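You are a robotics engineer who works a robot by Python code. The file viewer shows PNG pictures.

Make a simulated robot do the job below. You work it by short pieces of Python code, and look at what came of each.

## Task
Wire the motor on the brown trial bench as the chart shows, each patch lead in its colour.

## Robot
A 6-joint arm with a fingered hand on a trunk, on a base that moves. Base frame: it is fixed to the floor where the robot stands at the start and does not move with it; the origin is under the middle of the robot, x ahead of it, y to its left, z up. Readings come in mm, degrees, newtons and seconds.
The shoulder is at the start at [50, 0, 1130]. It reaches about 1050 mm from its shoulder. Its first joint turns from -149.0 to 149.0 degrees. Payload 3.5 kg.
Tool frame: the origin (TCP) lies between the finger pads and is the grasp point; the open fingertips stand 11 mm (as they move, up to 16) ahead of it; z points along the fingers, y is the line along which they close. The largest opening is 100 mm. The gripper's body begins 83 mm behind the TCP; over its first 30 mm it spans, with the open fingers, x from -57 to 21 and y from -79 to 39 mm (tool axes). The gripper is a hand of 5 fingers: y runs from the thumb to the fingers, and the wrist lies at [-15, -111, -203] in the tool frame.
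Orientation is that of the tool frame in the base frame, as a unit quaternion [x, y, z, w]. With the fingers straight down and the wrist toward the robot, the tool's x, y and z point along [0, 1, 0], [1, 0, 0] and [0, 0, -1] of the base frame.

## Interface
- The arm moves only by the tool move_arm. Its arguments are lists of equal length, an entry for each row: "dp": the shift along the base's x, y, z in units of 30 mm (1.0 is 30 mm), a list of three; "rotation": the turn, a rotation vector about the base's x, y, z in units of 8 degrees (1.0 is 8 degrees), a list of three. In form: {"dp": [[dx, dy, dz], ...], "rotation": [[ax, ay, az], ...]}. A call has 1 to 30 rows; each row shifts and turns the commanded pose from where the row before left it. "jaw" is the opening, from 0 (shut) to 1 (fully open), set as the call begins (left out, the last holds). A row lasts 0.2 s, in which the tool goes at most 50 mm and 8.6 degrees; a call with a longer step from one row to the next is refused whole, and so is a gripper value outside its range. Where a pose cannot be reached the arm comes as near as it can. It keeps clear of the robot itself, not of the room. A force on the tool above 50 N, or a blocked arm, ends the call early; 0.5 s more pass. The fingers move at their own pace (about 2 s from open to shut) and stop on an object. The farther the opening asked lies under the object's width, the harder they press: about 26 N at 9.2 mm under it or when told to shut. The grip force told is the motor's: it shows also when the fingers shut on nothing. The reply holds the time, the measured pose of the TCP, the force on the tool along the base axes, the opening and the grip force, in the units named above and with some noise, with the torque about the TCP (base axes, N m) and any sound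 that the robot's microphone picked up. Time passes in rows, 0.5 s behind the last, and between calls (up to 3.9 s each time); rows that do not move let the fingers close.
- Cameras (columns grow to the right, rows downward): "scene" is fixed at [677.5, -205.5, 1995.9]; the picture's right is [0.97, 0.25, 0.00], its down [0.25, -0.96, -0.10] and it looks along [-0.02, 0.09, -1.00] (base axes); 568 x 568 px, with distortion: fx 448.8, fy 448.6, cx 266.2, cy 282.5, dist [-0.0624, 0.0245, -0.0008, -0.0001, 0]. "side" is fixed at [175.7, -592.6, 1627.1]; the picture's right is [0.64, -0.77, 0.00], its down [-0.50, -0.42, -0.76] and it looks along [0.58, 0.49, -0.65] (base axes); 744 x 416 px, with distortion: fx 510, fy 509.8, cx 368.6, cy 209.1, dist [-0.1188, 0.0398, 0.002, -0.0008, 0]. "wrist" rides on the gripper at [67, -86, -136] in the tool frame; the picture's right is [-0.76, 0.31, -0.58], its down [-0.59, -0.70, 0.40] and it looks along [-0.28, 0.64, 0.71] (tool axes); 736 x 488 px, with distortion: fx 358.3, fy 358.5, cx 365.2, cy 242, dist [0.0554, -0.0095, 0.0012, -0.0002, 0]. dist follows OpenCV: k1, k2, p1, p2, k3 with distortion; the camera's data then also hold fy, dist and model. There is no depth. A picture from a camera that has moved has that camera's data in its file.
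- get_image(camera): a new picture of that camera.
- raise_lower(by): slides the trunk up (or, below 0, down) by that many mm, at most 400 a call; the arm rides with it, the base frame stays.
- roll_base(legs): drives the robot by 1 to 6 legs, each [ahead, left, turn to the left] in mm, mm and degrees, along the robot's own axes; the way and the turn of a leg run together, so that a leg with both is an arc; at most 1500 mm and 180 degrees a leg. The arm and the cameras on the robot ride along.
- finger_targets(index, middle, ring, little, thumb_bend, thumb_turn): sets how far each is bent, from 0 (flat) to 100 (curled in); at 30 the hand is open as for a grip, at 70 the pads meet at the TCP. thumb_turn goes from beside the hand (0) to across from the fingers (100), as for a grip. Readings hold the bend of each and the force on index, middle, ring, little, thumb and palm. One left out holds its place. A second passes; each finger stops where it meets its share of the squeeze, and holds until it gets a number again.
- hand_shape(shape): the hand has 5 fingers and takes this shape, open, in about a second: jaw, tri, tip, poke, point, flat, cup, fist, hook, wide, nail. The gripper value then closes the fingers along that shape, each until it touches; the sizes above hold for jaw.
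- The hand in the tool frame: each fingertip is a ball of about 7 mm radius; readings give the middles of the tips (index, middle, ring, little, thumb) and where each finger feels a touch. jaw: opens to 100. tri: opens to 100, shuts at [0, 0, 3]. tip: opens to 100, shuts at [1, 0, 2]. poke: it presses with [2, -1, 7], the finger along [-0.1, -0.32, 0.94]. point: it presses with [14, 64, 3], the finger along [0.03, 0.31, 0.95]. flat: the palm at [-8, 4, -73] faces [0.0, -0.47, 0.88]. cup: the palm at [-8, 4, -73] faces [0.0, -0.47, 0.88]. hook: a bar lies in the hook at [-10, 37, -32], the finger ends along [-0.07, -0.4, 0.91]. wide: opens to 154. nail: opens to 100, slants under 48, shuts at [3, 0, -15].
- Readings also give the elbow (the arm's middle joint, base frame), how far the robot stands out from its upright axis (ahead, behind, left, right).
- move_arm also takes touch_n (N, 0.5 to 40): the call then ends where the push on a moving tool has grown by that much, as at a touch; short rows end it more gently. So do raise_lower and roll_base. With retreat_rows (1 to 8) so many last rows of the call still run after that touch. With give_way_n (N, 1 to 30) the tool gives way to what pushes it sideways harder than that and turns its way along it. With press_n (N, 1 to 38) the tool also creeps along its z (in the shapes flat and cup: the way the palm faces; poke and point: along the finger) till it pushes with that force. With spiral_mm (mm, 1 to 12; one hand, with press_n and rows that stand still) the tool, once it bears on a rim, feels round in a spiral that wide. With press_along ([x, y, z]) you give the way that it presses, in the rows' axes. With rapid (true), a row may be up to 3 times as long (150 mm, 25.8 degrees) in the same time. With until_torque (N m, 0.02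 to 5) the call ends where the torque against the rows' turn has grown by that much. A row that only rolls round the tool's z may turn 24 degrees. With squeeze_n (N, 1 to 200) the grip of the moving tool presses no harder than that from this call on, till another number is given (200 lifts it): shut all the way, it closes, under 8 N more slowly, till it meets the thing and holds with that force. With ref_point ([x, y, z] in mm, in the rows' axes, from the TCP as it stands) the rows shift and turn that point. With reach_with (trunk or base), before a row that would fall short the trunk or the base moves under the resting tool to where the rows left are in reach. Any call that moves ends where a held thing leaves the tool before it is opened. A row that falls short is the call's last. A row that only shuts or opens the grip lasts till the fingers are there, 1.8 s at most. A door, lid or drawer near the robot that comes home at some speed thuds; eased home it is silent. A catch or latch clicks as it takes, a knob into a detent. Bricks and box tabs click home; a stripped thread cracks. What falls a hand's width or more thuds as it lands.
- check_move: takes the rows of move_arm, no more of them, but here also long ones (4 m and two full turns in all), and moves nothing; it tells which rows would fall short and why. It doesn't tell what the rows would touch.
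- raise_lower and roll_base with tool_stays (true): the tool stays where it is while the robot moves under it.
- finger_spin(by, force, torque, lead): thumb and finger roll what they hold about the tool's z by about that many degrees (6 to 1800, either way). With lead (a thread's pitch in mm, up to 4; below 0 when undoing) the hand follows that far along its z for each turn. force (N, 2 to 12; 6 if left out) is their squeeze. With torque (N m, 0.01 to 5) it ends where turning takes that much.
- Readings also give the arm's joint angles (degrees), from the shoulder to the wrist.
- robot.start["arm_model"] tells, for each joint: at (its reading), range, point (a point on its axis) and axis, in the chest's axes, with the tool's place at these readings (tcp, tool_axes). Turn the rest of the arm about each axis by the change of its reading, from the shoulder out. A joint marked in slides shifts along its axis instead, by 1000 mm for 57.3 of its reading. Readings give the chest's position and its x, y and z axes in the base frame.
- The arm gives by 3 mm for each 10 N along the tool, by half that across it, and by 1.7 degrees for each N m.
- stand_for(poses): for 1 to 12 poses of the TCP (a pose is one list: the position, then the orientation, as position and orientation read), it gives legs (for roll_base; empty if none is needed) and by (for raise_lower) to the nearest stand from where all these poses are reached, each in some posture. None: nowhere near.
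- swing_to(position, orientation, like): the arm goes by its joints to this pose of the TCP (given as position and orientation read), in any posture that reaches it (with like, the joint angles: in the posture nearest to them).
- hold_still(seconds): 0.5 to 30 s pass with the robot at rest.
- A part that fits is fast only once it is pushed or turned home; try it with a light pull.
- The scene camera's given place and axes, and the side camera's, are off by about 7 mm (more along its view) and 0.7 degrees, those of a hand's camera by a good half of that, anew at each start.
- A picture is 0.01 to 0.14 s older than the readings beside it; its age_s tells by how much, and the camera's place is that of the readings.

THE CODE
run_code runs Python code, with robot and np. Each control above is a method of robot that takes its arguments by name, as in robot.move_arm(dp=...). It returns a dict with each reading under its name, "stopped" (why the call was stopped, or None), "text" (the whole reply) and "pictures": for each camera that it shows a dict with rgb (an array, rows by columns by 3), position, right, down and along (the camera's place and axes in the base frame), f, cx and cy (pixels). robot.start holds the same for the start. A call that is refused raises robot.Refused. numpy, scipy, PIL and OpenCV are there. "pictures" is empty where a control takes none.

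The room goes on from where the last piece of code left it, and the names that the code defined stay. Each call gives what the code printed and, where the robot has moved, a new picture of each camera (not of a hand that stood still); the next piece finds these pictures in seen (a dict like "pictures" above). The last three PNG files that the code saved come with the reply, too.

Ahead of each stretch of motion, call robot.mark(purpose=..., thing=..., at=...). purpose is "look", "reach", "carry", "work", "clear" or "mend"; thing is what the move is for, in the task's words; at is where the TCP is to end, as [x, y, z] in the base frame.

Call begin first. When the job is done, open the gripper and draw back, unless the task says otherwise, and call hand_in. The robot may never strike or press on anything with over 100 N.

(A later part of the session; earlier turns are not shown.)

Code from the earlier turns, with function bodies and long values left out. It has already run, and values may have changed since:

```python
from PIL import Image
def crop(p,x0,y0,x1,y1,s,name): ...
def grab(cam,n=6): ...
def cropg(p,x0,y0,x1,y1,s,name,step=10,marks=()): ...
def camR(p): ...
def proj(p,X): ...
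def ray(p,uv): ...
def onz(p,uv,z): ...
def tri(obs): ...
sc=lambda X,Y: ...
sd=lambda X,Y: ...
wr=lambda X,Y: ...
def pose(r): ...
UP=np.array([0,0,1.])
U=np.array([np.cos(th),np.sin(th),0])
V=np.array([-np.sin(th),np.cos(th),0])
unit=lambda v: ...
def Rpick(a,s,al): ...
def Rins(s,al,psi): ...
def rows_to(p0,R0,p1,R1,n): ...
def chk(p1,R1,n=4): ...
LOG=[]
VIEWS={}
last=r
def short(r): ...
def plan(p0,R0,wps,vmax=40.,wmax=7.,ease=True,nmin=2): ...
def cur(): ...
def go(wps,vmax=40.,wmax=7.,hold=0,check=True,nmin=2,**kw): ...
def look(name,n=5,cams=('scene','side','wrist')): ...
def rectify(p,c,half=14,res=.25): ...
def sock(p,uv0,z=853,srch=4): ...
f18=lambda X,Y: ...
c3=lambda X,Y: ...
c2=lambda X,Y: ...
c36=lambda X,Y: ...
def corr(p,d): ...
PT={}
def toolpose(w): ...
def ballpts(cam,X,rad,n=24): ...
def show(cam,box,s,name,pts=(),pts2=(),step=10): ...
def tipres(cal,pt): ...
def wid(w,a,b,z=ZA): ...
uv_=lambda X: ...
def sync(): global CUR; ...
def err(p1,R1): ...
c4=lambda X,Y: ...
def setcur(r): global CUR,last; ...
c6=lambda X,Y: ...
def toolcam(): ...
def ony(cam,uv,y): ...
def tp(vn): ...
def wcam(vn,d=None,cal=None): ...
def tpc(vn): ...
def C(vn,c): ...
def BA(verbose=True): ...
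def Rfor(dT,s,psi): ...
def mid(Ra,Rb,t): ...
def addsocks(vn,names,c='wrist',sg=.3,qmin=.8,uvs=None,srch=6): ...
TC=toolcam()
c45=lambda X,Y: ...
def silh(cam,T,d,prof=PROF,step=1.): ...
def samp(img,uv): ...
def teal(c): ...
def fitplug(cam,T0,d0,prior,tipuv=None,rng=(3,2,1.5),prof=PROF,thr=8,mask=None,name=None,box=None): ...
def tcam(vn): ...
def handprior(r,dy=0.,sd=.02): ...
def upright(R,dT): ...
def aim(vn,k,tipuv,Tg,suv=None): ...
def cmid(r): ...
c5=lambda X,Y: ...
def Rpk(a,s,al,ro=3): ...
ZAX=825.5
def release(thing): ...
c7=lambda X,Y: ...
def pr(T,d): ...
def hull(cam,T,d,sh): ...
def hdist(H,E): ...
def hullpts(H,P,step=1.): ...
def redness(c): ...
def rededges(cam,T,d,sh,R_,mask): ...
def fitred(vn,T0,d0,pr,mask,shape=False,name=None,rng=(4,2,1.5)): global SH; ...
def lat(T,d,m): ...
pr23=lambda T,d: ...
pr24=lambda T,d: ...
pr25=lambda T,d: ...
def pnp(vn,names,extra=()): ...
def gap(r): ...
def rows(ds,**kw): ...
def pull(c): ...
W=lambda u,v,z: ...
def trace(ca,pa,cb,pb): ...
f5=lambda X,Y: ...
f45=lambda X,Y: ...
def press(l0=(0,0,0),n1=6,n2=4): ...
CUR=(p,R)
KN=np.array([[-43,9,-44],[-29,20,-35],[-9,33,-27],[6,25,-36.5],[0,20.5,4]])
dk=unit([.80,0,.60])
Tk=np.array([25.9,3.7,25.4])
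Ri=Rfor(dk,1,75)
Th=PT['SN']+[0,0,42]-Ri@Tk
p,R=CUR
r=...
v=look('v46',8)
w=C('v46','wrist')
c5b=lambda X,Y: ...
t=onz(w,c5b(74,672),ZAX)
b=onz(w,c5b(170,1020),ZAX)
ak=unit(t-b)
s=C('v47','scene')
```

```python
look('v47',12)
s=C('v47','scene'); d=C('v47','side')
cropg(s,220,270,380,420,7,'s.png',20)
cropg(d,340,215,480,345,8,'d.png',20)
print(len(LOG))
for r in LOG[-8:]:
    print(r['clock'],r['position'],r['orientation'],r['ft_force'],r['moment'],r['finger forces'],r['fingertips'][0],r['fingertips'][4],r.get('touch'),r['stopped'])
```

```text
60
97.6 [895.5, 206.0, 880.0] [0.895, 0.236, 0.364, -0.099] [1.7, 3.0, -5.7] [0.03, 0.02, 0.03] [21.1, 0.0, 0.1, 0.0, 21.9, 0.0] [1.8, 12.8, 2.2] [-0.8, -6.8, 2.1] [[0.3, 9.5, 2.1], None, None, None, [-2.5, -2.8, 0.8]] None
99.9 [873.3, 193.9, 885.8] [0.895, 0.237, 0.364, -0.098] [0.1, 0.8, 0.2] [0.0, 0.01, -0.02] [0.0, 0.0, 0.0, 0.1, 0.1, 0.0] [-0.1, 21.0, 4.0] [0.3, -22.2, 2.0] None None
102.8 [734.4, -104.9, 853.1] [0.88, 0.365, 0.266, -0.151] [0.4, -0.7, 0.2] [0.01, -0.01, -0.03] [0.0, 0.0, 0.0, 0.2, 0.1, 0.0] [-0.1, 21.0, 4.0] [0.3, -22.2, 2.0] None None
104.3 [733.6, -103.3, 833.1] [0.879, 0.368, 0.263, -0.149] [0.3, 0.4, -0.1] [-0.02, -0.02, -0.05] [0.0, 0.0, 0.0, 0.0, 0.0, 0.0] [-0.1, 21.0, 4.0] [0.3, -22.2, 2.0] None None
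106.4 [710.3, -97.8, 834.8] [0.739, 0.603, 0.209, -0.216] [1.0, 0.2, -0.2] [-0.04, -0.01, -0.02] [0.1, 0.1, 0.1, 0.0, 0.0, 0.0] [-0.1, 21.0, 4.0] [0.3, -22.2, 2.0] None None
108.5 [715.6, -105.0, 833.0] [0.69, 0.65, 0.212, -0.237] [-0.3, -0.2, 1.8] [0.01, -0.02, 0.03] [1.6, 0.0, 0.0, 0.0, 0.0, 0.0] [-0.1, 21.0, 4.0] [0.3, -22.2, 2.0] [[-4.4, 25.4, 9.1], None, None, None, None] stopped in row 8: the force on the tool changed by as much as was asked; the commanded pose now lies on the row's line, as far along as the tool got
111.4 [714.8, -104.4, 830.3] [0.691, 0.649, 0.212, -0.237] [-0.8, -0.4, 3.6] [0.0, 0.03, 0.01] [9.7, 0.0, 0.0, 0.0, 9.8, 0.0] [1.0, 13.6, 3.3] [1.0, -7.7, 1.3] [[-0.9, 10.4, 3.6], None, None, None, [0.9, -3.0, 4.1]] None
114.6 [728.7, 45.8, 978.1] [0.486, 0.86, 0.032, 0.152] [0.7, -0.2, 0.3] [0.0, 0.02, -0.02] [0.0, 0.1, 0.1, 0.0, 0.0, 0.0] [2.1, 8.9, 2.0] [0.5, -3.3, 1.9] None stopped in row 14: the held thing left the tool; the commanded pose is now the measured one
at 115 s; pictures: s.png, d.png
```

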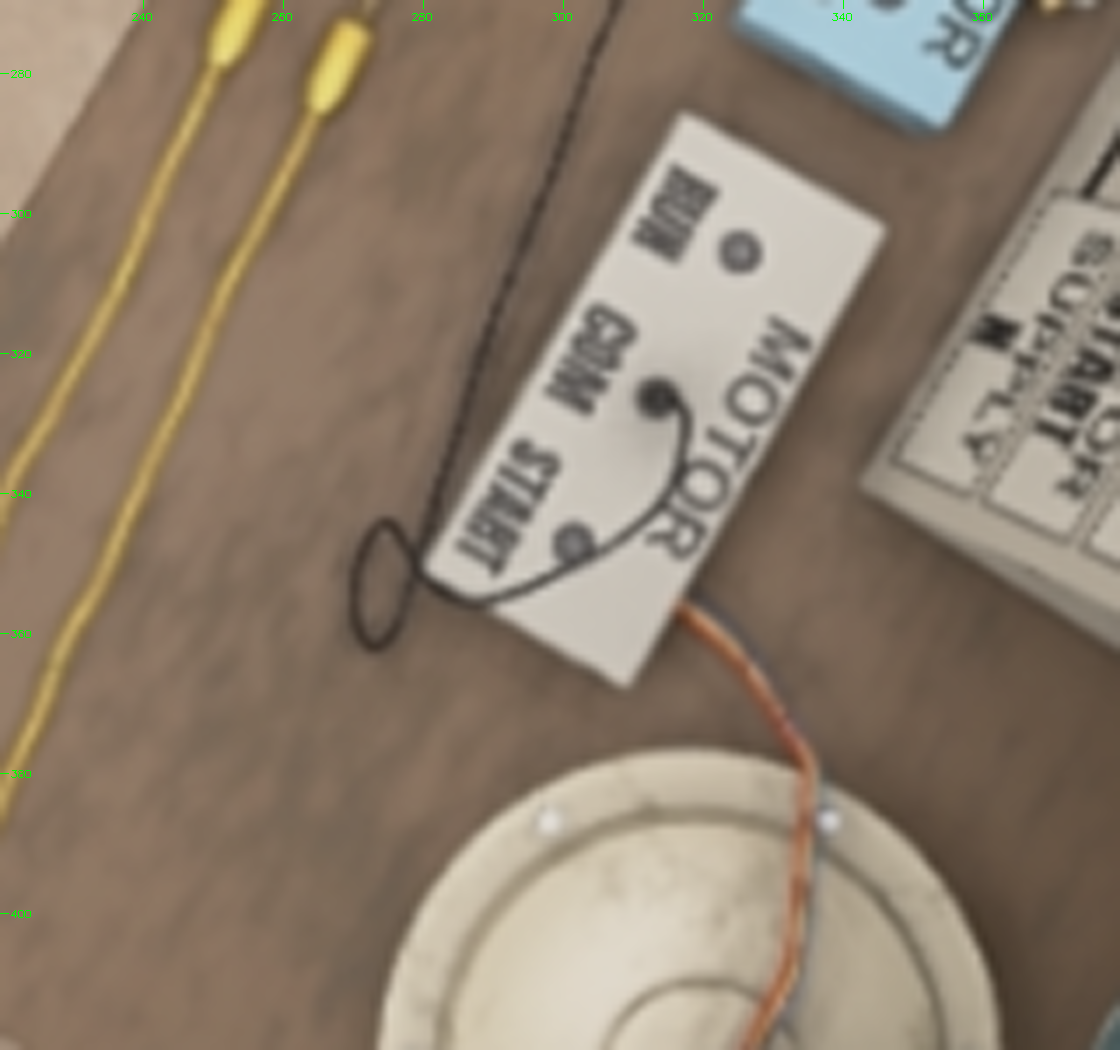

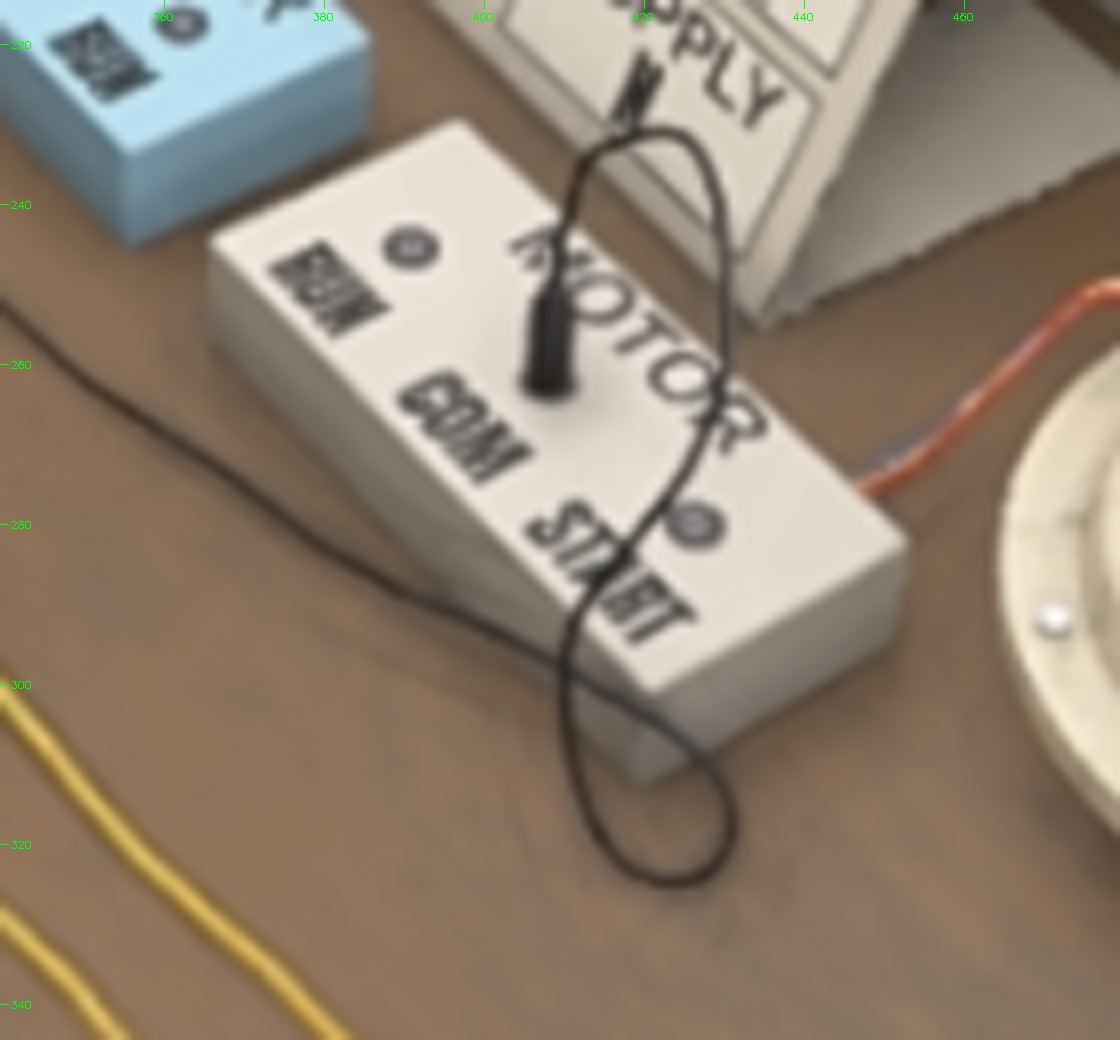

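```python
for i,r in enumerate(LOG):
    p,R=pose(r)
    dn=R.T@np.array([0,0,-1.])
    t=r.get('touch')
    tips=np.array(r['fingertips'])[[0,4]]
    h=(p+tips@R.T)[:,2]-819
    print(i,r['clock'],r['shape'],np.round(p,1),'dn',np.round(dn,2),'F',r['ft_force'],'ff',r['finger forces'][0],r['finger forces'][4],'tips',tips.tolist(),'h',np.round(h,1),'gap',round(gap(r),1),'t',None if not t else (t[0],t[4]),(r['stopped'] or '')[18:50])
```

```text
784.1 -177.2  889.9] dn [0.88 0.04 0.48] F [-0.2, 1.0, -0.7] ff 14.2 14.2 tips [[1.0, 12.6, 2.9], [2.1, -6.2, 4.2]] h [68.1 67.3] gap 18.8 t ([0.5, 9.9, 4.8], [0.3, -1.5, 5.1])  the force on the tool changed b
18 31.3 tip [ 780.9 -174.3  877.6] dn [0.88 0.04 0.48] F [-12.0, 7.1, 8.4] ff 10.1 11.4 tips [[2.2, 9.7, 1.7], [-1.6, -2.3, 1.6]] h [55.5 59.3] gap 12.0 t ([-0.5, 5.7, 4.8], [-2.1, 2.4, 5.7]) 
19 33.0 tip [ 780.6 -174.4  887.5] dn [0.88 0.04 0.48] F [-0.9, -0.3, 0.2] ff 0.1 0.0 tips [[0.0, 21.2, 4.1], [-0.1, -22.1, 3.0]] h [65.7 68. ] gap 43.3 t None 
20 34.1 tip [ 790.3 -177.8  885.1] dn [0.88 0.04 0.48] F [0.0, 0.0, -0.7] ff 0.0 0.0 tips [[0.0, 21.2, 4.1], [-0.1, -22.1, 3.0]] h [63.3 65.7] gap 43.3 t None 
21 36.2 tip [ 790.1 -177.8  886.6] dn [0.88 0.04 0.48] F [0.5, -1.8, 2.6] ff 10.2 11.6 tips [[2.7, 13.5, 3.1], [1.0, -7.7, 0.2]] h [63.2 66.9] gap 21.2 t ([3.8, 10.1, 2.2], [1.2, -3.3, 0.7]) 
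22 38.0 tip [ 788.  -178.4  881.4] dn [0.88 0.04 0.47] F [3.5, -1.3, 13.8] ff 24.6 23.0 tips [[0.4, 13.5, 3.3], [-1.0, -7.8, 2.0]] h [60.  62.6] gap 21.3 t ([1.1, 10.0, 1.8], [-0.3, -2.7, 0.8]) 
23 39.8 tip [ 788.9 -180.2  877.5] dn [0.88 0.04 0.47] F [0.1, -0.6, 16.7] ff 22.8 23.8 tips [[0.4, 13.5, 3.3], [-1.0, -7.8, 2.0]] h [56.1 58.7] gap 21.3 t ([1.7, 9.8, 1.6], [-1.1, -2.9, 1.1]) 
24 41.1 tip [ 788.9 -179.6  877.5] dn [0.88 0.04 0.48] F [0.0, -0.3, 6.9] ff 24.1 25.3 tips [[0.4, 13.5, 3.3], [-0.5, -6.9, 1.6]] h [56.  58.5] gap 20.4 t ([0.8, 10.4, 1.7], [1.0, -2.5, 1.3]) 
25 42.2 tip [ 789.5 -180.8  880.1] dn [0.88 0.05 0.48] F [-1.5, -0.6, -0.9] ff 23.0 25.4 tips [[0.4, 13.5, 3.3], [2.7, -7.8, 1.6]] h [58.5 58.3] gap 21.3 t ([2.0, 10.1, 1.1], [1.6, -3.2, 2.1]) 
26 43.3 tip [ 789.1 -182.1  883.2] dn [0.88 0.05 0.48] F [-2.1, -0.4, -3.6] ff 22.5 25.1 tips [[0.4, 13.5, 3.3], [4.1, -7.8, 2.2]] h [61.6 59.9] gap 21.3 t ([2.4, 8.3, 1.0], [3.9, -2.6, 1.2]) 
27 45.6 tip [ 775.6 -162.7  887.6] dn [0.88 0.04 0.48] F [0.3, -0.3, 1.3] ff 0.0 0.1 tips [[-0.4, 20.5, 3.9], [0.9, -23.2, 2.7]] h [66.2 67.5] gap 43.7 t None 
28 48.1 tip [734.2  -5.8 851.2] dn [0.75 0.05 0.66] F [0.1, 0.2, -0.7] ff 0.0 0.0 tips [[-0.4, 20.5, 3.9], [0.2, -22.9, 3.2]] h [28.8 31.1] gap 43.4 t None 
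29 50.5 tip [734.9  -5.3 830.3] dn [0.74 0.05 0.67] F [0.8, 0.5, 0.7] ff 0.8 0.1 tips [[-0.4, 20.5, 3.9], [-0.6, -21.3, 2.7]] h [ 7.9 11.1] gap 41.8 t ([1.6, 25.9, 11.9], None) the force on the tool changed by
30 53.0 tip [736.2  -4.8 830.5] dn [0.74 0.05 0.67] F [1.3, -0.5, 5.8] ff 26.1 23.1 tips [[0.3, 13.3, 3.3], [-0.4, -7.6, 1.7]] h [ 8.4 11. ] gap 20.9 t ([1.0, 9.6, 3.7], [-0.4, -2.5, 2.9]) 
31 57.1 tip [848.2  41.6 916.8] dn [-0.67 -0.    0.74] F [0.8, 0.2, 0.7] ff 10.2 10.6 tips [[2.7, 13.9, 2.7], [1.8, -7.9, 2.9]] h [97.7 96.8] gap 21.8 t ([2.0, 9.2, 4.1], [1.4, -3.2, 4.6]) 
32 58.4 tip [846.6  43.6 900.8] dn [-0.71 -0.02  0.7 ] F [-0.1, -0.3, -0.8] ff 10.5 10.7 tips [[2.7, 13.9, 2.7], [1.3, -7.6, 3.1]] h [82.1 80.4] gap 21.5 t ([2.1, 10.3, 3.8], [2.0, -2.5, 4.4]) 
33 60.8 tip [844.4  41.6 889.9] dn [-0.71 -0.02  0.7 ] F [0.4, -0.1, 0.3] ff 18.5 19.0 tips [[1.8, 13.9, 2.3], [1.3, -7.6, 3.1]] h [70.8 69.5] gap 21.5 t ([1.9, 8.1, 3.2], [1.7, -2.6, 4.4]) the force on the tool changed by
34 62.3 tip [846.6  42.1 883. ] dn [-0.72 -0.03  0.7 ] F [-0.7, -0.8, 10.8] ff 26.8 26.3 tips [[1.2, 12.8, 2.5], [1.7, -7.2, 2.5]] h [63.4 63.3] gap 20.0 t ([1.2, 9.4, 3.1], [2.0, -3.1, 2.2]) 
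35 63.4 tip [845.9  41.5 876.1] dn [-0.72 -0.03  0.69] F [1.9, -0.3, 15.8] ff 27.3 26.3 tips [[1.2, 12.8, 2.5], [1.7, -7.2, 2.5]] h [56.6 56.4] gap 20.0 t ([1.5, 9.7, 2.5], [2.0, -3.5, 2.6]) 
36 65.0 tip [846.   44.2 880. ] dn [-0.71 -0.02  0.7 ] F [-0.6, -0.8, -1.1] ff 14.0 13.8 tips [[1.0, 14.2, 2.8], [-0.3, -8.2, 3.5]] h [60.  58.2] gap 22.4 t ([1.6, 10.0, 3.0], [0.5, -2.2, 3.7]) 
37 65.9 tip [845.9  43.8 880.2] dn [-0.71 -0.02  0.7 ] F [0.8, -1.9, 0.5] ff 13.2 11.8 tips [[1.0, 12.5, 2.5], [-0.3, -8.2, 3.5]] h [60.4 58.4] gap 20.7 t ([1.9, 9.1, 2.6], [0.2, -2.9, 4.1]) 
38 66.9 tip [847.3  44.  880.9] dn [-0.71 -0.02  0.7 ] F [-1.6, -0.9, -7.3] ff 20.8 20.8 tips [[1.0, 12.5, 2.5], [-2.0, -8.4, 3.3]] h [61.1 58. ] gap 20.9 t ([0.3, 8.4, 2.7], [0.4, -2.6, 3.8]) 
39 69.1 tip [830.   28.3 887.3] dn [-0.71 -0.02  0.7 ] F [-0.3, 0.6, 0.6] ff 0.0 0.1 tips [[-0.2, 20.4, 3.6], [0.1, -22.4, 3.1]] h [66.  65.8] gap 42.8 t None 
40 72.8 tip [694.2  -2.9 852.4] dn [0.75 0.05 0.66] F [-0.2, -0.3, -0.4] ff 0.0 0.1 tips [[-0.2, 20.4, 3.6], [0.1, -22.4, 3.1]] h [30.1 32.5] gap 42.8 t None 
41 75.2 tip [691.   -3.3 830.3] dn [0.74 0.05 0.67] F [0.9, 0.2, 0.4] ff 0.8 0.0 tips [[-0.2, 20.4, 3.6], [0.1, -22.4, 3.1]] h [ 7.9 10.3] gap 42.8 t ([2.6, 26.3, 11.7], None)  the force on the tool changed b
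42 77.9 tip [692.5  -3.5 830.1] dn [0.74 0.05 0.67] F [1.7, -0.6, 5.3] ff 27.0 22.8 tips [[1.0, 14.0, 2.9], [0.1, -7.4, 2.0]] h [ 7.7 10. ] gap 21.4 t ([1.0, 11.1, 3.9], [0.7, -3.0, 3.2]) 
43 81.4 tip [ 754.7  143.3 1083.2] dn [-0.44 -0.13  0.89] F [0.8, 0.9, 0.1] ff 14.2 14.8 tips [[0.7, 13.0, 3.5], [0.0, -7.3, 3.1]] h [263.  260.5] gap 20.3 t ([1.8, 9.1, 4.5], [1.7, -2.3, 2.6]) 
44 85.4 tip [892.7 204.6 917.3] dn [-0.72 -0.    0.7 ] F [0.0, -0.8, 0.3] ff 9.5 10.0 tips [[2.4, 12.7, 3.0], [0.5, -8.4, 2.6]] h [98.  96.8] gap 21.1 t ([3.3, 9.3, 3.3], [2.3, -3.2, 3.5]) 
45 86.6 tip [889.8 202.3 901.3] dn [-0.7   0.    0.72] F [-0.7, 0.2, -0.3] ff 9.4 10.0 tips [[2.4, 12.7, 3.0], [1.4, -9.0, 3.2]] h [81.8 81. ] gap 21.7 t ([3.6, 9.6, 3.8], [2.1, -3.6, 4.3]) 
46 88.9 tip [889.6 202.1 890.3] dn [-0.7   0.    0.72] F [-1.0, 0.5, 0.0] ff 13.2 14.1 tips [[3.7, 12.3, 2.6], [1.4, -9.0, 3.7]] h [72.  69.7] gap 21.3 t ([4.3, 8.8, 4.0], [2.9, -3.6, 3.7]) the force on the tool changed by
47 90.7 tip [888.  201.  882.7] dn [-0.7   0.    0.71] F [-0.3, -0.2, 9.8] ff 21.4 21.8 tips [[0.7, 10.8, 3.3], [2.9, -8.7, 3.1]] h [61.8 63.5] gap 19.5 t ([3.3, 7.5, 4.6], [3.9, -3.2, 3.8]) 
48 92.1 tip [885.8 200.1 874. ] dn [-0.7   0.    0.71] F [-8.9, -4.6, 6.4] ff 0.0 0.0 tips [[2.2, 6.0, 1.0], [0.0, -3.5, 1.0]] h [55.8 54.3] gap 9.5 t None 
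49 93.7 tip [886.4 200.  879.7] dn [-0.7   0.    0.72] F [-0.5, -0.2, -0.5] ff 0.1 0.1 tips [[0.2, 20.2, 4.0], [0.1, -21.1, 2.9]] h [57.9 58.8] gap 41.3 t None 
50 94.8 tip [894.8 204.5 879. ] dn [-0.7   0.    0.72] F [-0.4, -0.1, 0.6] ff 0.1 0.0 tips [[0.2, 20.2, 4.0], [0.1, -21.1, 2.9]] h [57.2 58.1] gap 41.3 t None 
51 96.5 tip [894.1 205.  877.9] dn [-0.7   0.    0.72] F [0.5, 1.9, 0.7] ff 10.4 12.2 tips [[0.5, 13.5, 2.5], [0.8, -8.3, 1.6]] h [57.4 58.3] gap 21.8 t ([1.5, 10.2, 2.0], [0.1, -3.3, 0.6]) 
52 97.6 tip [895.5 206.  880. ] dn [-0.7   0.01  0.72] F [1.7, 3.0, -5.7] ff 21.1 21.9 tips [[1.8, 12.8, 2.2], [-0.8, -6.8, 2.1]] h [60.6 59. ] gap 19.6 t ([0.3, 9.5, 2.1], [-2.5, -2.8, 0.8]) 
53 99.9 tip [873.3 193.9 885.8] dn [-0.7   0.    0.72] F [0.1, 0.8, 0.2] ff 0.0 0.1 tips [[-0.1, 21.0, 4.0], [0.3, -22.2, 2.0]] h [63.8 65.6] gap 43.2 t None 
54 102.8 tip [ 734.4 -104.9  853.1] dn [-0.58  0.07  0.81] F [0.4, -0.7, 0.2] ff 0.0 0.1 tips [[-0.1, 21.0, 4.0], [0.3, -22.2, 2.0]] h [29.3 34.2] gap 43.2 t None 
55 104.3 tip [ 733.6 -103.3  833.1] dn [-0.57  0.07  0.82] F [0.3, 0.4, -0.1] ff 0.0 0.0 tips [[-0.1, 21.0, 4.0], [0.3, -22.2, 2.0]] h [ 9.3 14.2] gap 43.2 t None 
56 106.4 tip [710.3 -97.8 834.8] dn [-0.57  0.07  0.82] F [1.0, 0.2, -0.2] ff 0.1 0.0 tips [[-0.1, 21.0, 4.0], [0.3, -22.2, 2.0]] h [11.1 15.8] gap 43.2 t None 
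57 108.5 tip [ 715.6 -105.   833. ] dn [-0.6   0.05  0.8 ] F [-0.3, -0.2, 1.8] ff 1.6 0.0 tips [[-0.1, 21.0, 4.0], [0.3, -22.2, 2.0]] h [ 9.7 13.7] gap 43.2 t ([-4.4, 25.4, 9.1], None) the force on the tool changed by
58 111.4 tip [ 714.8 -104.4  830.3] dn [-0.6   0.05  0.8 ] F [-0.8, -0.4, 3.6] ff 9.7 9.8 tips [[1.0, 13.6, 3.3], [1.0, -7.7, 1.3]] h [ 8.6 11.3] gap 21.3 t ([-0.9, 10.4, 3.6], [0.9, -3.0, 4.1]) 
59 114.6 tip [728.7  45.8 978.1] dn [ 0.23 -0.2   0.95] F [0.7, -0.2, 0.3] ff 0.0 0.0 tips [[2.1, 8.9, 2.0], [0.5, -3.3, 1.9]] h [158.5 156.5] gap 12.2 t None  the held thing left the tool; t
at 115 s; pictures: none, as the robot has not moved
```

```python
for i,r in enumerate(LOG[:18]):
    p,R=pose(r)
    dn=R.T@np.array([0,0,-1.])
    t=r.get('touch')
    tips=np.array(r['fingertips'])[[0,4]]
    h=(p+tips@R.T)[:,2]-819
    print(i,r['clock'],r['shape'],np.round(p,1),'dn',np.round(dn,2),'F',r['ft_force'],'ff',r['finger forces'][0],r['finger forces'][4],'tips',tips.tolist(),'h',np.round(h,1),'gap',round(gap(r),1),'t',None if not t else (t[0],t[4]),(r['stopped'] or '')[18:30])
print([k for k in VIEWS])
```

```text
0 0.0 jaw [ 655.1  349.7 1172.5] dn [0. 0. 1.] F [-0.4, 1.4, 0.6] ff 0.0 0.0 tips [[6.1, 55.2, 0.2], [0.6, -57.4, 3.6]] h [353.3 349.9] gap 112.6 t None 
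1 0.9 tip [ 655.4  350.2 1172.3] dn [ 0. -0.  1.] F [-0.8, 0.7, -0.3] ff 0.0 0.1 tips [[1.1, 54.7, -0.5], [0.6, -57.4, 3.6]] h [353.9 349.6] gap 112.1 t None 
2 3.8 tip [ 678.   109.8 1030.7] dn [-0.3  -0.01  0.95] F [-1.0, 0.0, 0.4] ff 0.1 0.0 tips [[-0.7, 21.8, 4.5], [-0.2, -23.3, 3.1]] h [207.4 208.5] gap 45.1 t None 
3 5.7 tip [694.7 -98.1 910. ] dn [-0.51 -0.    0.86] F [0.2, 0.0, -0.2] ff 0.0 0.0 tips [[-0.7, 21.8, 4.5], [-0.2, -23.3, 3.1]] h [86.8 88.2] gap 45.1 t None 
4 6.8 tip [695.7 -99.9 845.5] dn [-0.51 -0.    0.86] F [0.4, -0.2, -0.4] ff 0.1 0.1 tips [[-0.7, 21.8, 4.5], [-0.2, -23.3, 3.1]] h [22.3 23.7] gap 45.1 t None 
5 8.9 tip [ 695.2 -100.8  832.8] dn [-0.5   0.    0.87] F [-0.5, 0.0, 0.0] ff 0.0 0.5 tips [[-0.7, 21.8, 4.5], [-0.2, -23.3, 3.1]] h [ 9.5 11.1] gap 45.1 t (None, [-5.2, -24.1, 12.1]) the force on
6 11.2 tip [ 696.2 -101.6  832.2] dn [-0.5   0.    0.87] F [-1.0, -0.5, 3.0] ff 8.6 8.9 tips [[1.4, 13.0, 3.6], [2.3, -6.8, 1.7]] h [10.7 12.9] gap 19.8 t ([1.2, 9.0, 5.3], [0.5, -2.5, 4.5]) 
7 11.2 tip [ 696.2 -101.6  832.2] dn [-0.5   0.    0.87] F [-1.0, -0.5, 3.0] ff 8.6 8.9 tips [[1.4, 13.0, 3.6], [2.3, -6.8, 1.7]] h [10.7 12.9] gap 19.8 t ([1.2, 9.0, 5.3], [0.5, -2.5, 4.5]) 
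8 12.3 tip [ 698.4 -101.2  832.5] dn [-0.5   0.    0.87] F [0.0, 0.9, -0.1] ff 0.0 0.0 tips [[1.5, 17.5, 3.2], [1.1, -11.8, 1.9]] h [11.4 12.4] gap 29.3 t None 
9 13.8 tip [ 699.8 -100.4  833. ] dn [-0.5   0.    0.87] F [-0.2, -1.5, 2.9] ff 10.9 10.5 tips [[1.3, 11.8, 2.5], [2.0, -5.4, 0.2]] h [12.5 14.8] gap 17.2 t ([-0.4, 8.7, 4.1], [0.0, -0.8, 2.9]) the force on
10 15.1 tip [ 702.9 -101.6  832. ] dn [-0.5   0.    0.87] F [0.5, 0.2, 0.0] ff 0.1 0.0 tips [[1.9, 14.9, 2.9], [1.3, -10.1, -0.5]] h [11.4 14.1] gap 25.0 t None 
11 16.6 tip [ 702.4 -101.5  832. ] dn [-0.5   0.    0.87] F [1.2, 0.0, 3.3] ff 0.1 3.0 tips [[-0.2, 20.6, 3.9], [1.2, -23.1, 2.8]] h [ 9.5 11.2] gap 43.7 t (None, [-5.4, -22.5, 13.0]) the force on
12 17.7 tip [ 705.4 -102.8  832.2] dn [-0.5   0.08  0.86] F [0.4, 0.1, 13.8] ff 12.4 1.0 tips [[1.0, 19.5, 3.6], [-2.5, -26.0, 4.6]] h [9.1 9.9] gap 45.5 t ([-4.3, 23.8, 9.5], [-7.2, -27.1, 11.9]) 
13 19.8 tip [ 705.4 -104.6  831.7] dn [-0.5   0.08  0.86] F [2.5, -1.3, 16.4] ff 20.2 3.7 tips [[1.2, 17.0, 3.9], [1.5, -6.2, 2.8]] h [ 8.6 11.5] gap 23.2 t ([-3.4, 18.9, 8.2], [-0.3, -0.7, 4.6]) 
14 21.6 tip [ 705.8 -103.4  869.7] dn [-0.5   0.08  0.86] F [0.7, 0.5, -0.1] ff 8.9 8.9 tips [[0.6, 16.2, 2.9], [1.9, -5.7, 2.0]] h [47.1 50.4] gap 21.9 t ([0.2, 11.9, 3.7], [0.6, -0.2, 4.2]) 
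15 25.5 tip [ 781.9 -176.7  918.8] dn [ 0.86 -0.    0.52] F [-0.6, 0.3, -0.3] ff 8.4 8.5 tips [[0.6, 15.0, 3.1], [0.2, -6.4, 2.8]] h [97.7 98.2] gap 21.4 t ([0.3, 11.0, 3.2], [-0.4, -1.3, 3.8]) 
16 26.7 tip [ 783.1 -176.2  899.1] dn [0.88 0.04 0.48] F [-1.0, -0.4, 0.0] ff 9.4 10.0 tips [[1.0, 14.0, 3.1], [1.8, -7.2, 2.7]] h [77.2 77.5] gap 21.2 t ([0.3, 9.8, 4.2], [1.6, -2.6, 4.6]) 
17 29.3 tip [ 784.1 -177.2  889.9] dn [0.88 0.04 0.48] F [-0.2, 1.0, -0.7] ff 14.2 14.2 tips [[1.0, 12.6, 2.9], [2.1, -6.2, 4.2]] h [68.1 67.3] gap 18.8 t ([0.5, 9.9, 4.8], [0.3, -1.5, 5.1])  the force o
['v0', 'v1', 'v2', 'v3', 'v4', 'v5', 'v6', 'v7', 'v8', 'v9', 'v10', 'v11', 'v12', 'v13', 'v14', 'v15', 'v16', 'v17', 'v18', 'v19', 'v20', 'v21', 'v22', 'v23', 'v24', 'v25', 'v26', 'v27', 'v28', 'v29', 'v30', 'v31', 'v32', 'v33', 'v34', 'v35', 'v36', 'v37', 'v38', 'v39', 'v40', 'v41', 'v42', 'v43', 'v44', 'v45', 'v46', 'v47']
at 115 s; pictures: none, as the robot has not moved
```

```python
w=C('v47','wrist')
t=np.array([757.5,72.1,825.5]); ak=unit([0.16,0.99,0])
T,d=fitplug(w,t,ak,lambda T,d:np.array([(T[2]-ZAX)/.3,d[2]/.03]),name='f.png')
t=T; ak=unit([d[0],d[1],0])
a=unit(ak*.7+V*.3)
Rg=Rpk(a,1,40,2.5); G=t-32*ak+[0,0,3]; Tg=G-Rg@np.array([1,2.5,3.])
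print(Tg,uv_(Tg),[np.round(np.r_[uv_(Tg+Rg@k)[:2],(Tg+Rg@k)[2]-819],1) for k in KN])
robot.mark(purpose='mend',thing='black lead, second plug',at=list(Tg))
r=go([(Tg+[0,0,20],Rg)],vmax=30,wmax=7,jaw=0.25,squeeze_n=200)
look('v48')
w=C('v48','wrist'); Image.fromarray(w['rgb']).resize((1472,976),Image.BICUBIC).save('w.png')
T,d=fitplug(w,t,ak,lambda T,d:np.array([(T[2]-ZAX)/.3,d[2]/.03]),name='f.png')
```

```text
fit tip [756.87  72.57 825.49] dir [0.15 0.99 0.  ] n 64 dr [-0.23 -0.12]
[749.27  38.71 830.25] [712.09 236.3 ] [array([726.5, 176.1,  16.9]), array([736.1, 193.5,  18.5]), array([747.6, 215. ,  24.7]), array([740. , 219.7,  41.9]), array([732.1, 240.6,   7.3])]
t 117.3 pos [750.3, 38.0, 850.9] F [-0.6, -0.8, -0.1] M [-0.01, 0.0, -0.02] w 23.8 grip 0.1 ff [0.1, 0.1, 0.1, 0.0, 0.1, 0.1] stop None
  tips [0.0, 19.6, 4.5] [0.0, -19.7, 2.9] J [8.2, 77.4, 0.0, 6.4, 44.8, -44.2, -6.3] trunk [-625.0, 85.0]
   ["joints allow a turn about the tool's z of: [140.0, -140.0]"]
fit tip [757.21  72.18 825.51] dir [ 0.14  0.99 -0.  ] n 43 dr [-0.15  0.06]
at 117 s; pictures: scene, wrist, side, w.png, f.png
```

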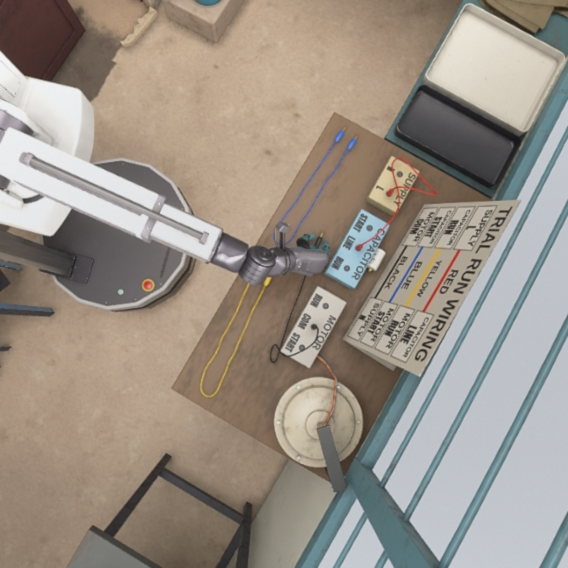

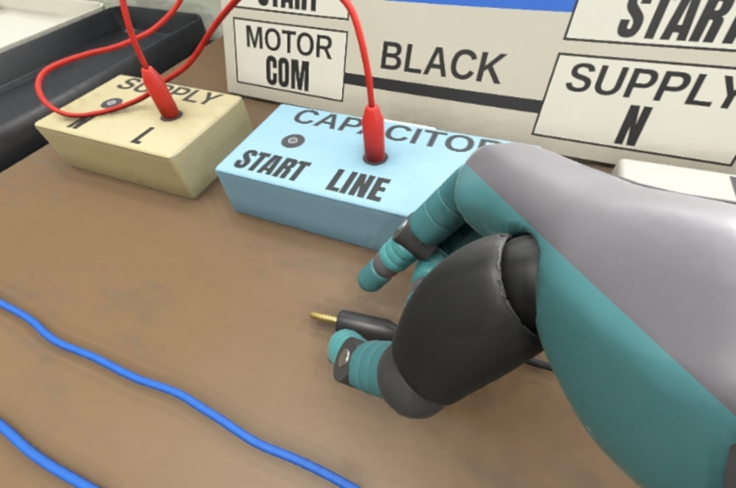

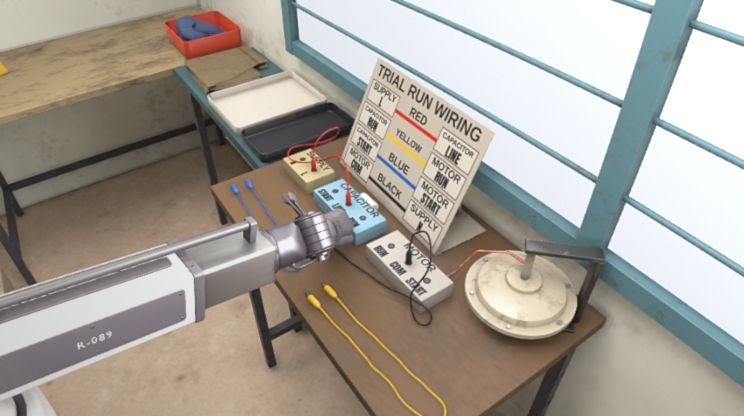

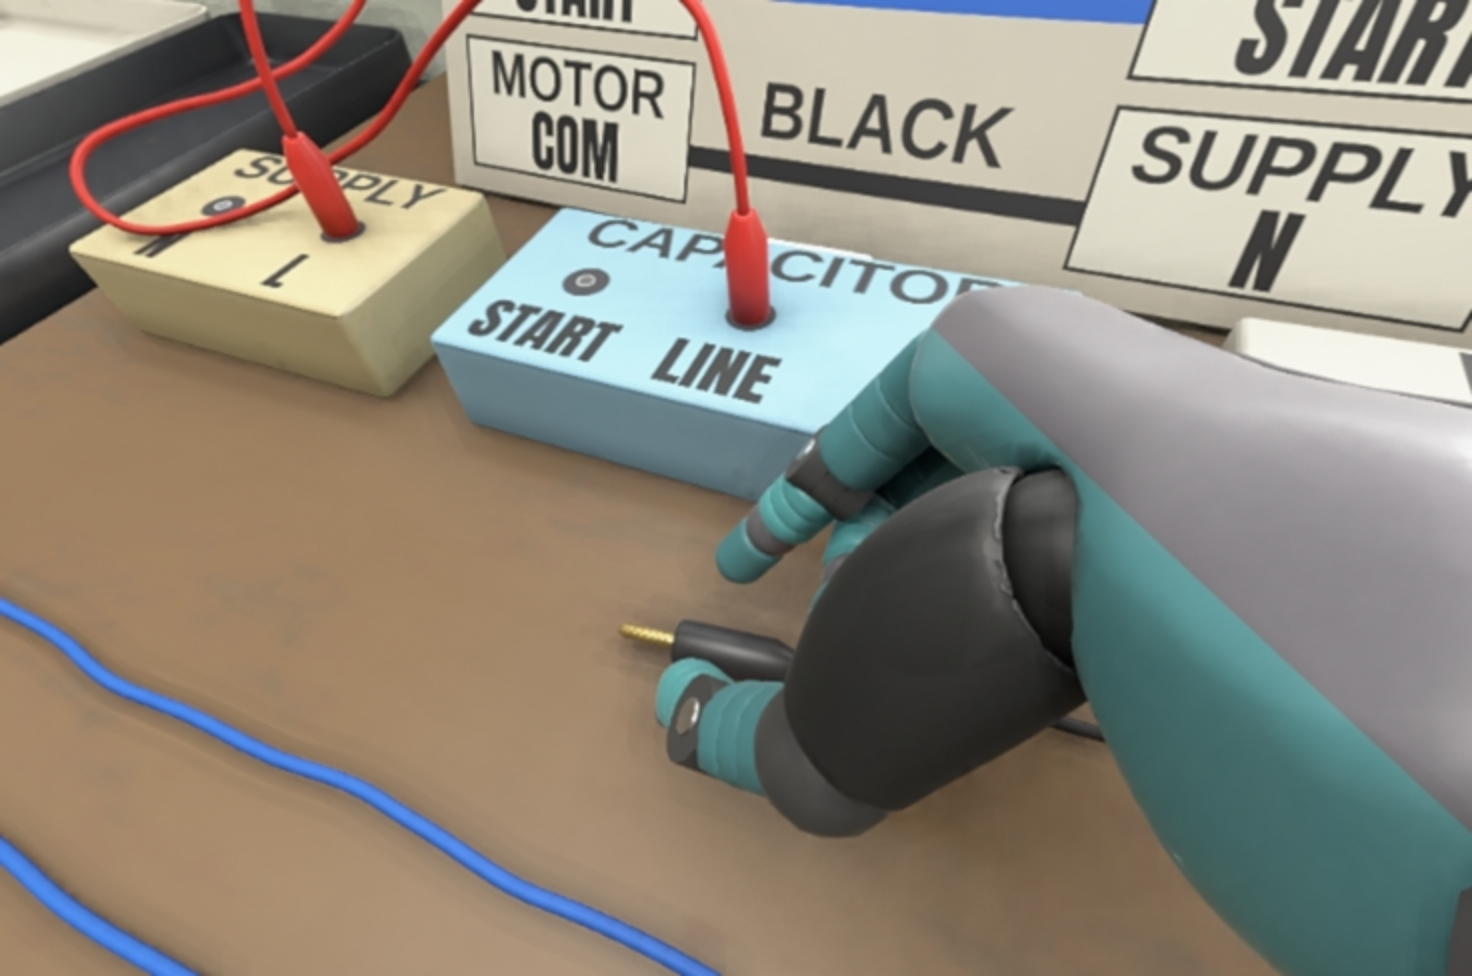

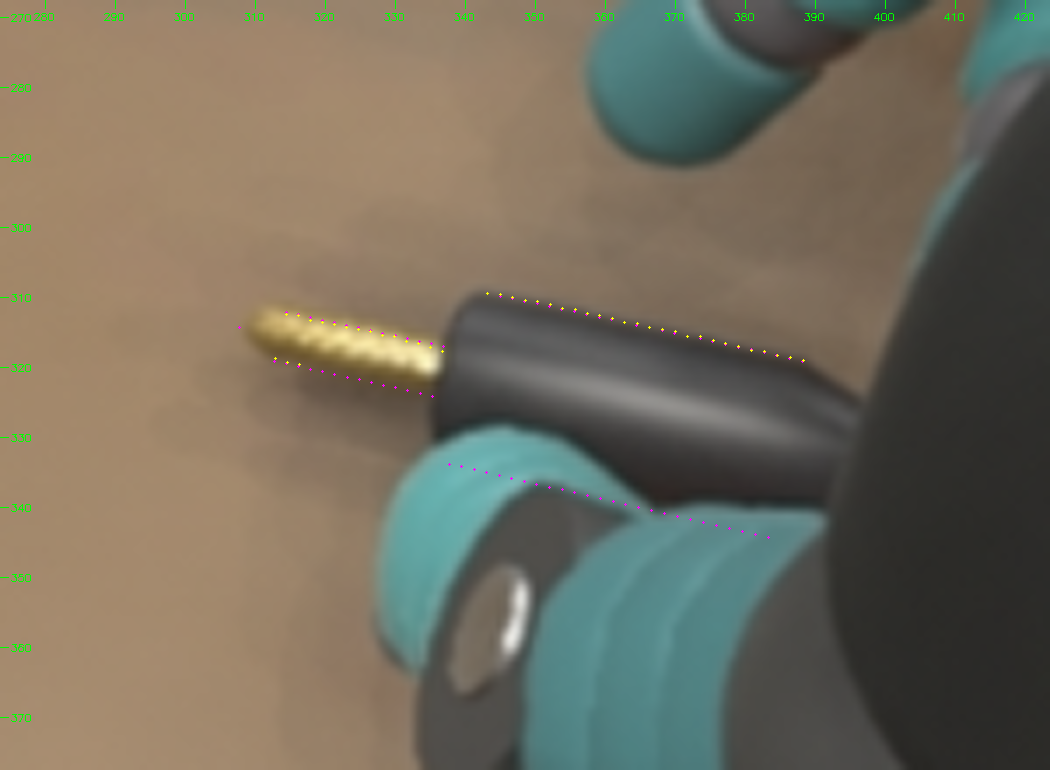

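```python
t=T; ak=unit([d[0],d[1],0])
G=t-32.5*ak+[0,0,3]; Tg=G-Rg@np.array([1,3.,3.]); print(Tg-CUR[0])
r=go([(Tg+[0,0,-4],Rg)],vmax=3.5,touch_n=4.)
p,R=CUR; print((p+np.array(r['fingertips'])[[0,4]]@R.T)[:,2]-819,r.get('touch'))
look('v49')
w=C('v49','wrist'); print('tip in tool',R.T@(t-p))
show(w,(260,230,440,370),6,'c.png',[proj(w,t)])
```

```text
[ -0.89  -0.63 -21.07]
t 119.6 pos [750.0, 39.2, 831.1] F [-0.7, 0.4, 0.9] M [-0.02, -0.05, -0.02] w 23.7 grip 0.1 ff [0.7, 0.0, 0.1, 0.0, 0.0, 0.0] stop stopped in row 9: the force on the tool changed by as much as was asked; the commanded pose now lies on the row's line, as far along as the tool got
  tips [0.0, 19.6, 4.5] [0.0, -19.7, 2.9] J [8.1, 75.7, 0.0, 6.6, 45.6, -42.7, -8.2] trunk [-625.0, 85.0]
   ['touch: [[-4.5, 23.8, 9.8], -, -, -, -]', "joints allow a turn about the tool's z of: [150.0, -140.0]", "stopped in row 9: the force on the tool changed by as much as was asked; the commanded pose now lies on the row's line, as far along as the tool got"]
[ 8.16 11.12] [[-4.5, 23.8, 9.8], None, None, None, None]
tip in tool [22.34  1.89 26.18]
at 120 s; pictures: scene, wrist, side, c.png
```

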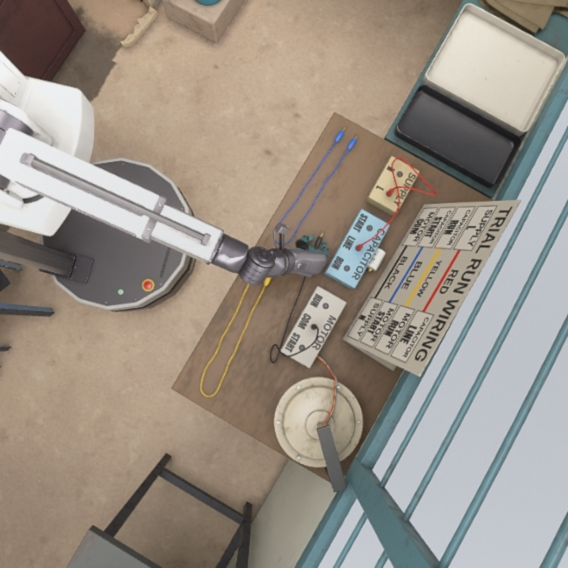

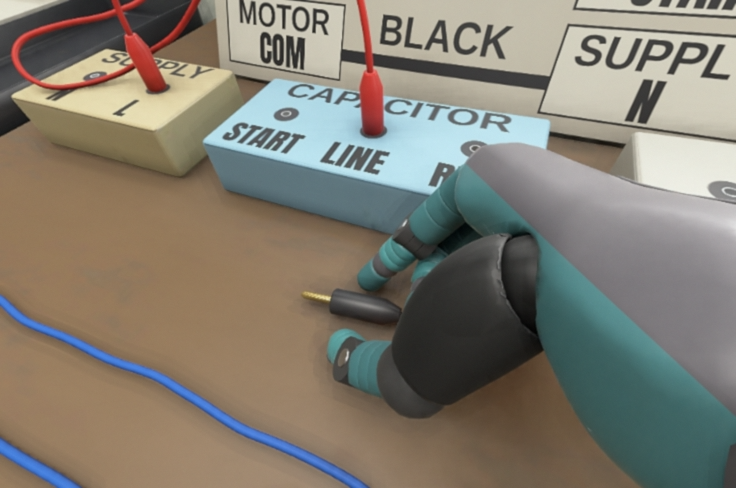

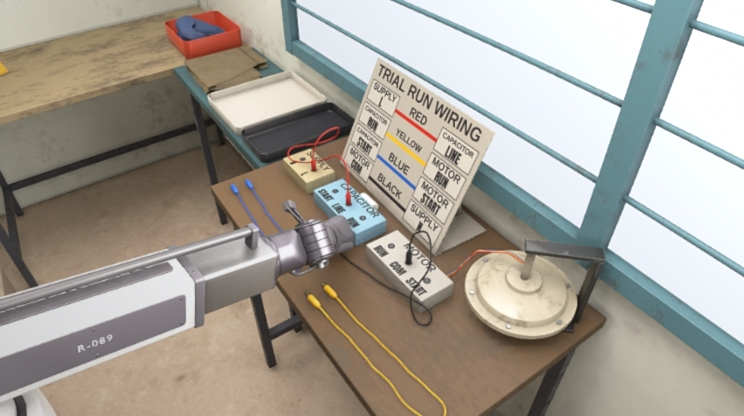

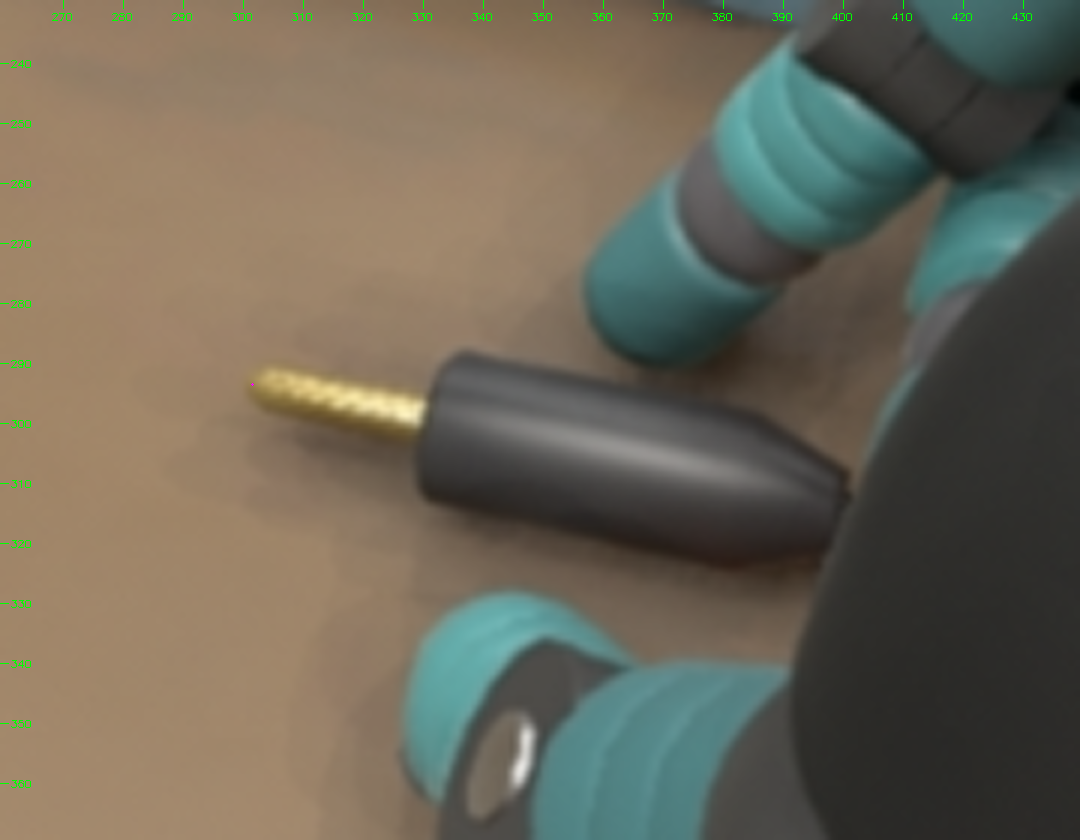

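```python
r=rows([[0,0,-.75]]*3+[[0,0,0]]*5,jaw=0.)
p,R=CUR; print(gap(r),(p+np.array(r['fingertips'])[[0,4]]@R.T)[:,2]-819,r.get('touch'))
look('v50')
w=C('v50','wrist')
show(w,(260,230,440,370),6,'c.png',[proj(w,t)])
```

```text
t 122.3 pos [750.0, 38.4, 831.8] F [1.2, -0.4, 6.7] M [0.02, -0.08, 0.03] w 10.5 grip 26.1 ff [26.3, 0.1, 0.0, 0.0, 22.2, 0.0] stop None
  tips [0.8, 16.2, 3.2] [2.0, -4.6, 1.6] J [8.2, 75.6, 0.0, 6.7, 46.0, -42.6, -8.6] trunk [-625.0, 85.0]
   ['mean force: [1.2, -0.24, 6.02]', 'touch: [[0.4, 12.8, 3.7], -, -, -, [0.9, -0.7, 2.5]]', "joints allow a turn about the tool's z of: [150.0, -150.0]"]
20.799999999999997 [10.22 13.07] [[0.4, 12.8, 3.7], None, None, None, [0.9, -0.7, 2.5]]
at 122 s; pictures: scene, wrist, side, c.png
```

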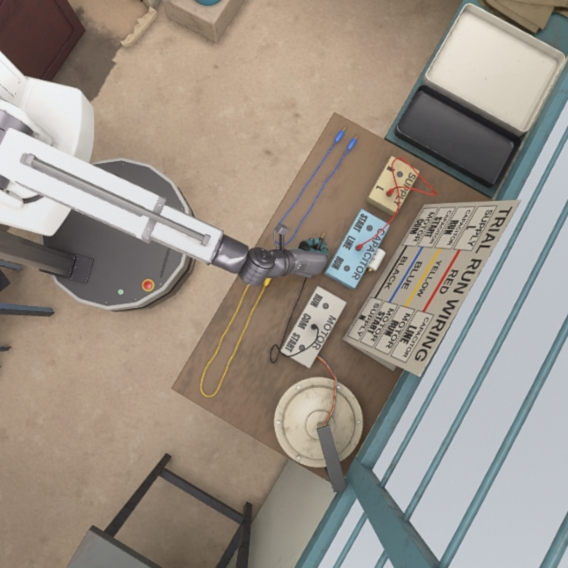

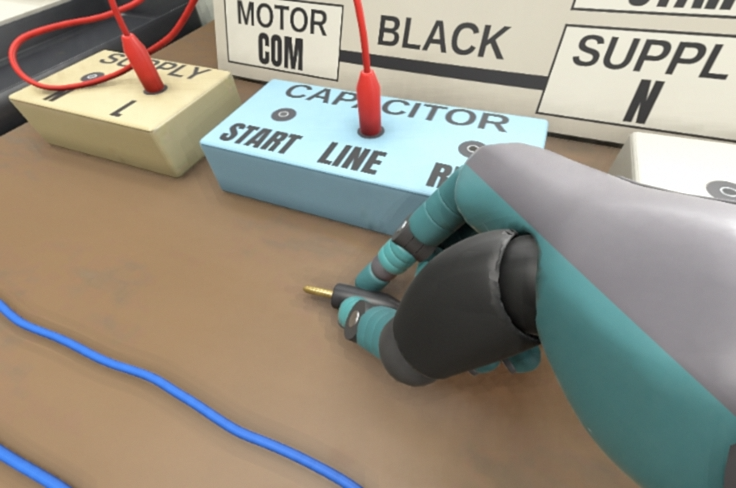

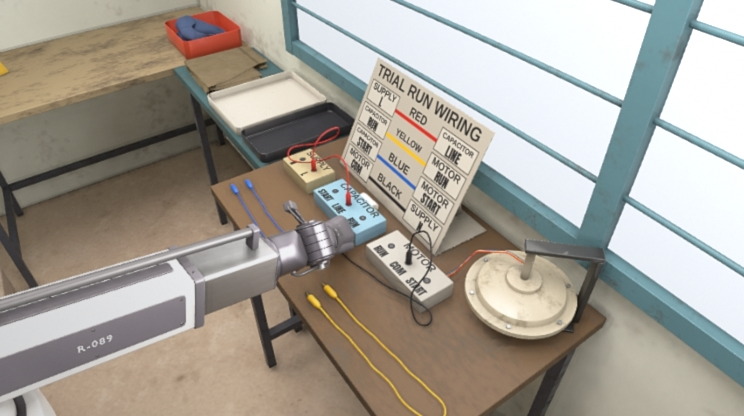

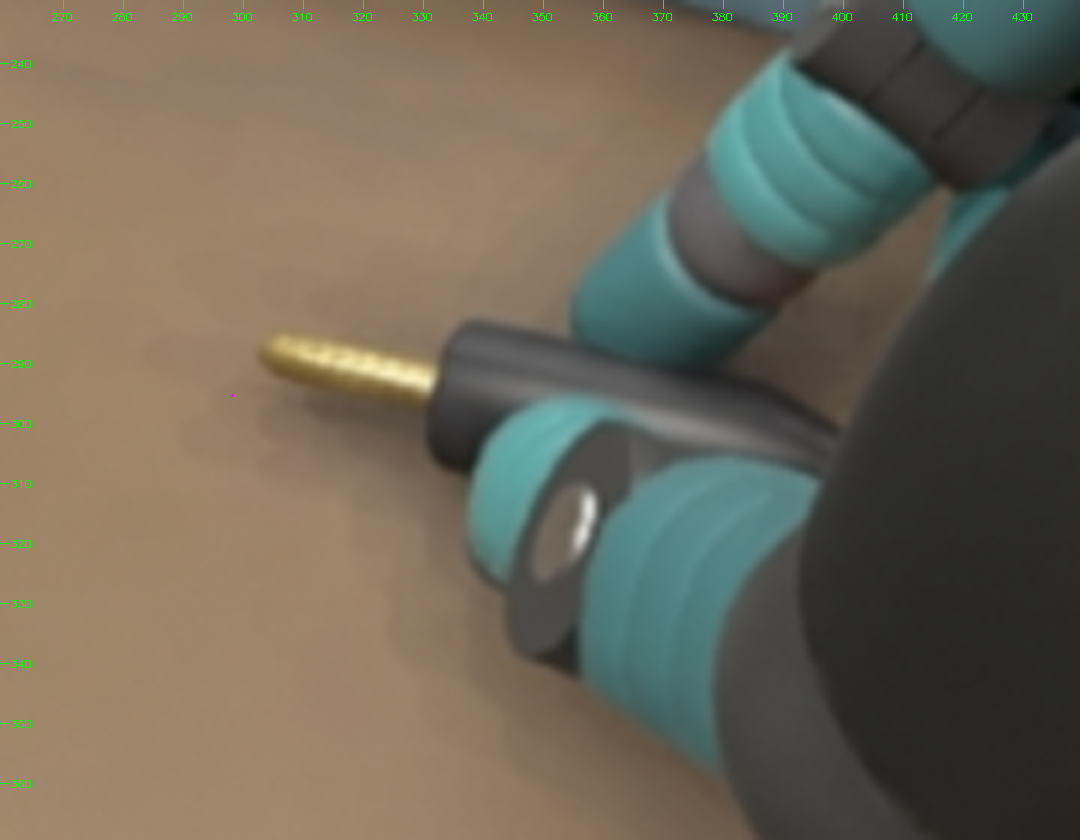

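```python
tc=tcam('v50'); m=cmid(r); print(m)
px=np.array([260+258/6-.5,230+350/6-.5]); pb=np.array([260+436/6-.5,230+387/6-.5])
Tt=ony(tc,px,m[1]); Tb=ony(tc,pb,m[1]); print(Tt,Tb,unit(Tt-Tb),np.linalg.norm(Tt-Tb))
d0=R.T@ak
T1,d1=fitplug(tc,Tt,d0,lambda T,d:np.array([(lat(T,d,m)[1])/.4,(d@R.T@UP)/.05]),tipuv=px,name='f.png')
print(lat(T1,d1,m),(T1-m)@d1,'world z of tip',(p+R@T1)[2],R@d1)
```

```text
[0.65 6.05 3.1 ]
[22.73  6.05 28.26] [10.61  6.05 16.76] [0.73 0.   0.69] 16.70858481410481
fit tip [23.06  5.08 26.87] dir [ 0.77 -0.03  0.64] n 33 dr [-0.11 -0.04]
[-2.48  0.05  2.97] 32.44969340449445 world z of tip 825.7038929548544 [ 0.15  0.99 -0.  ]
at 122 s; pictures: f.png
```

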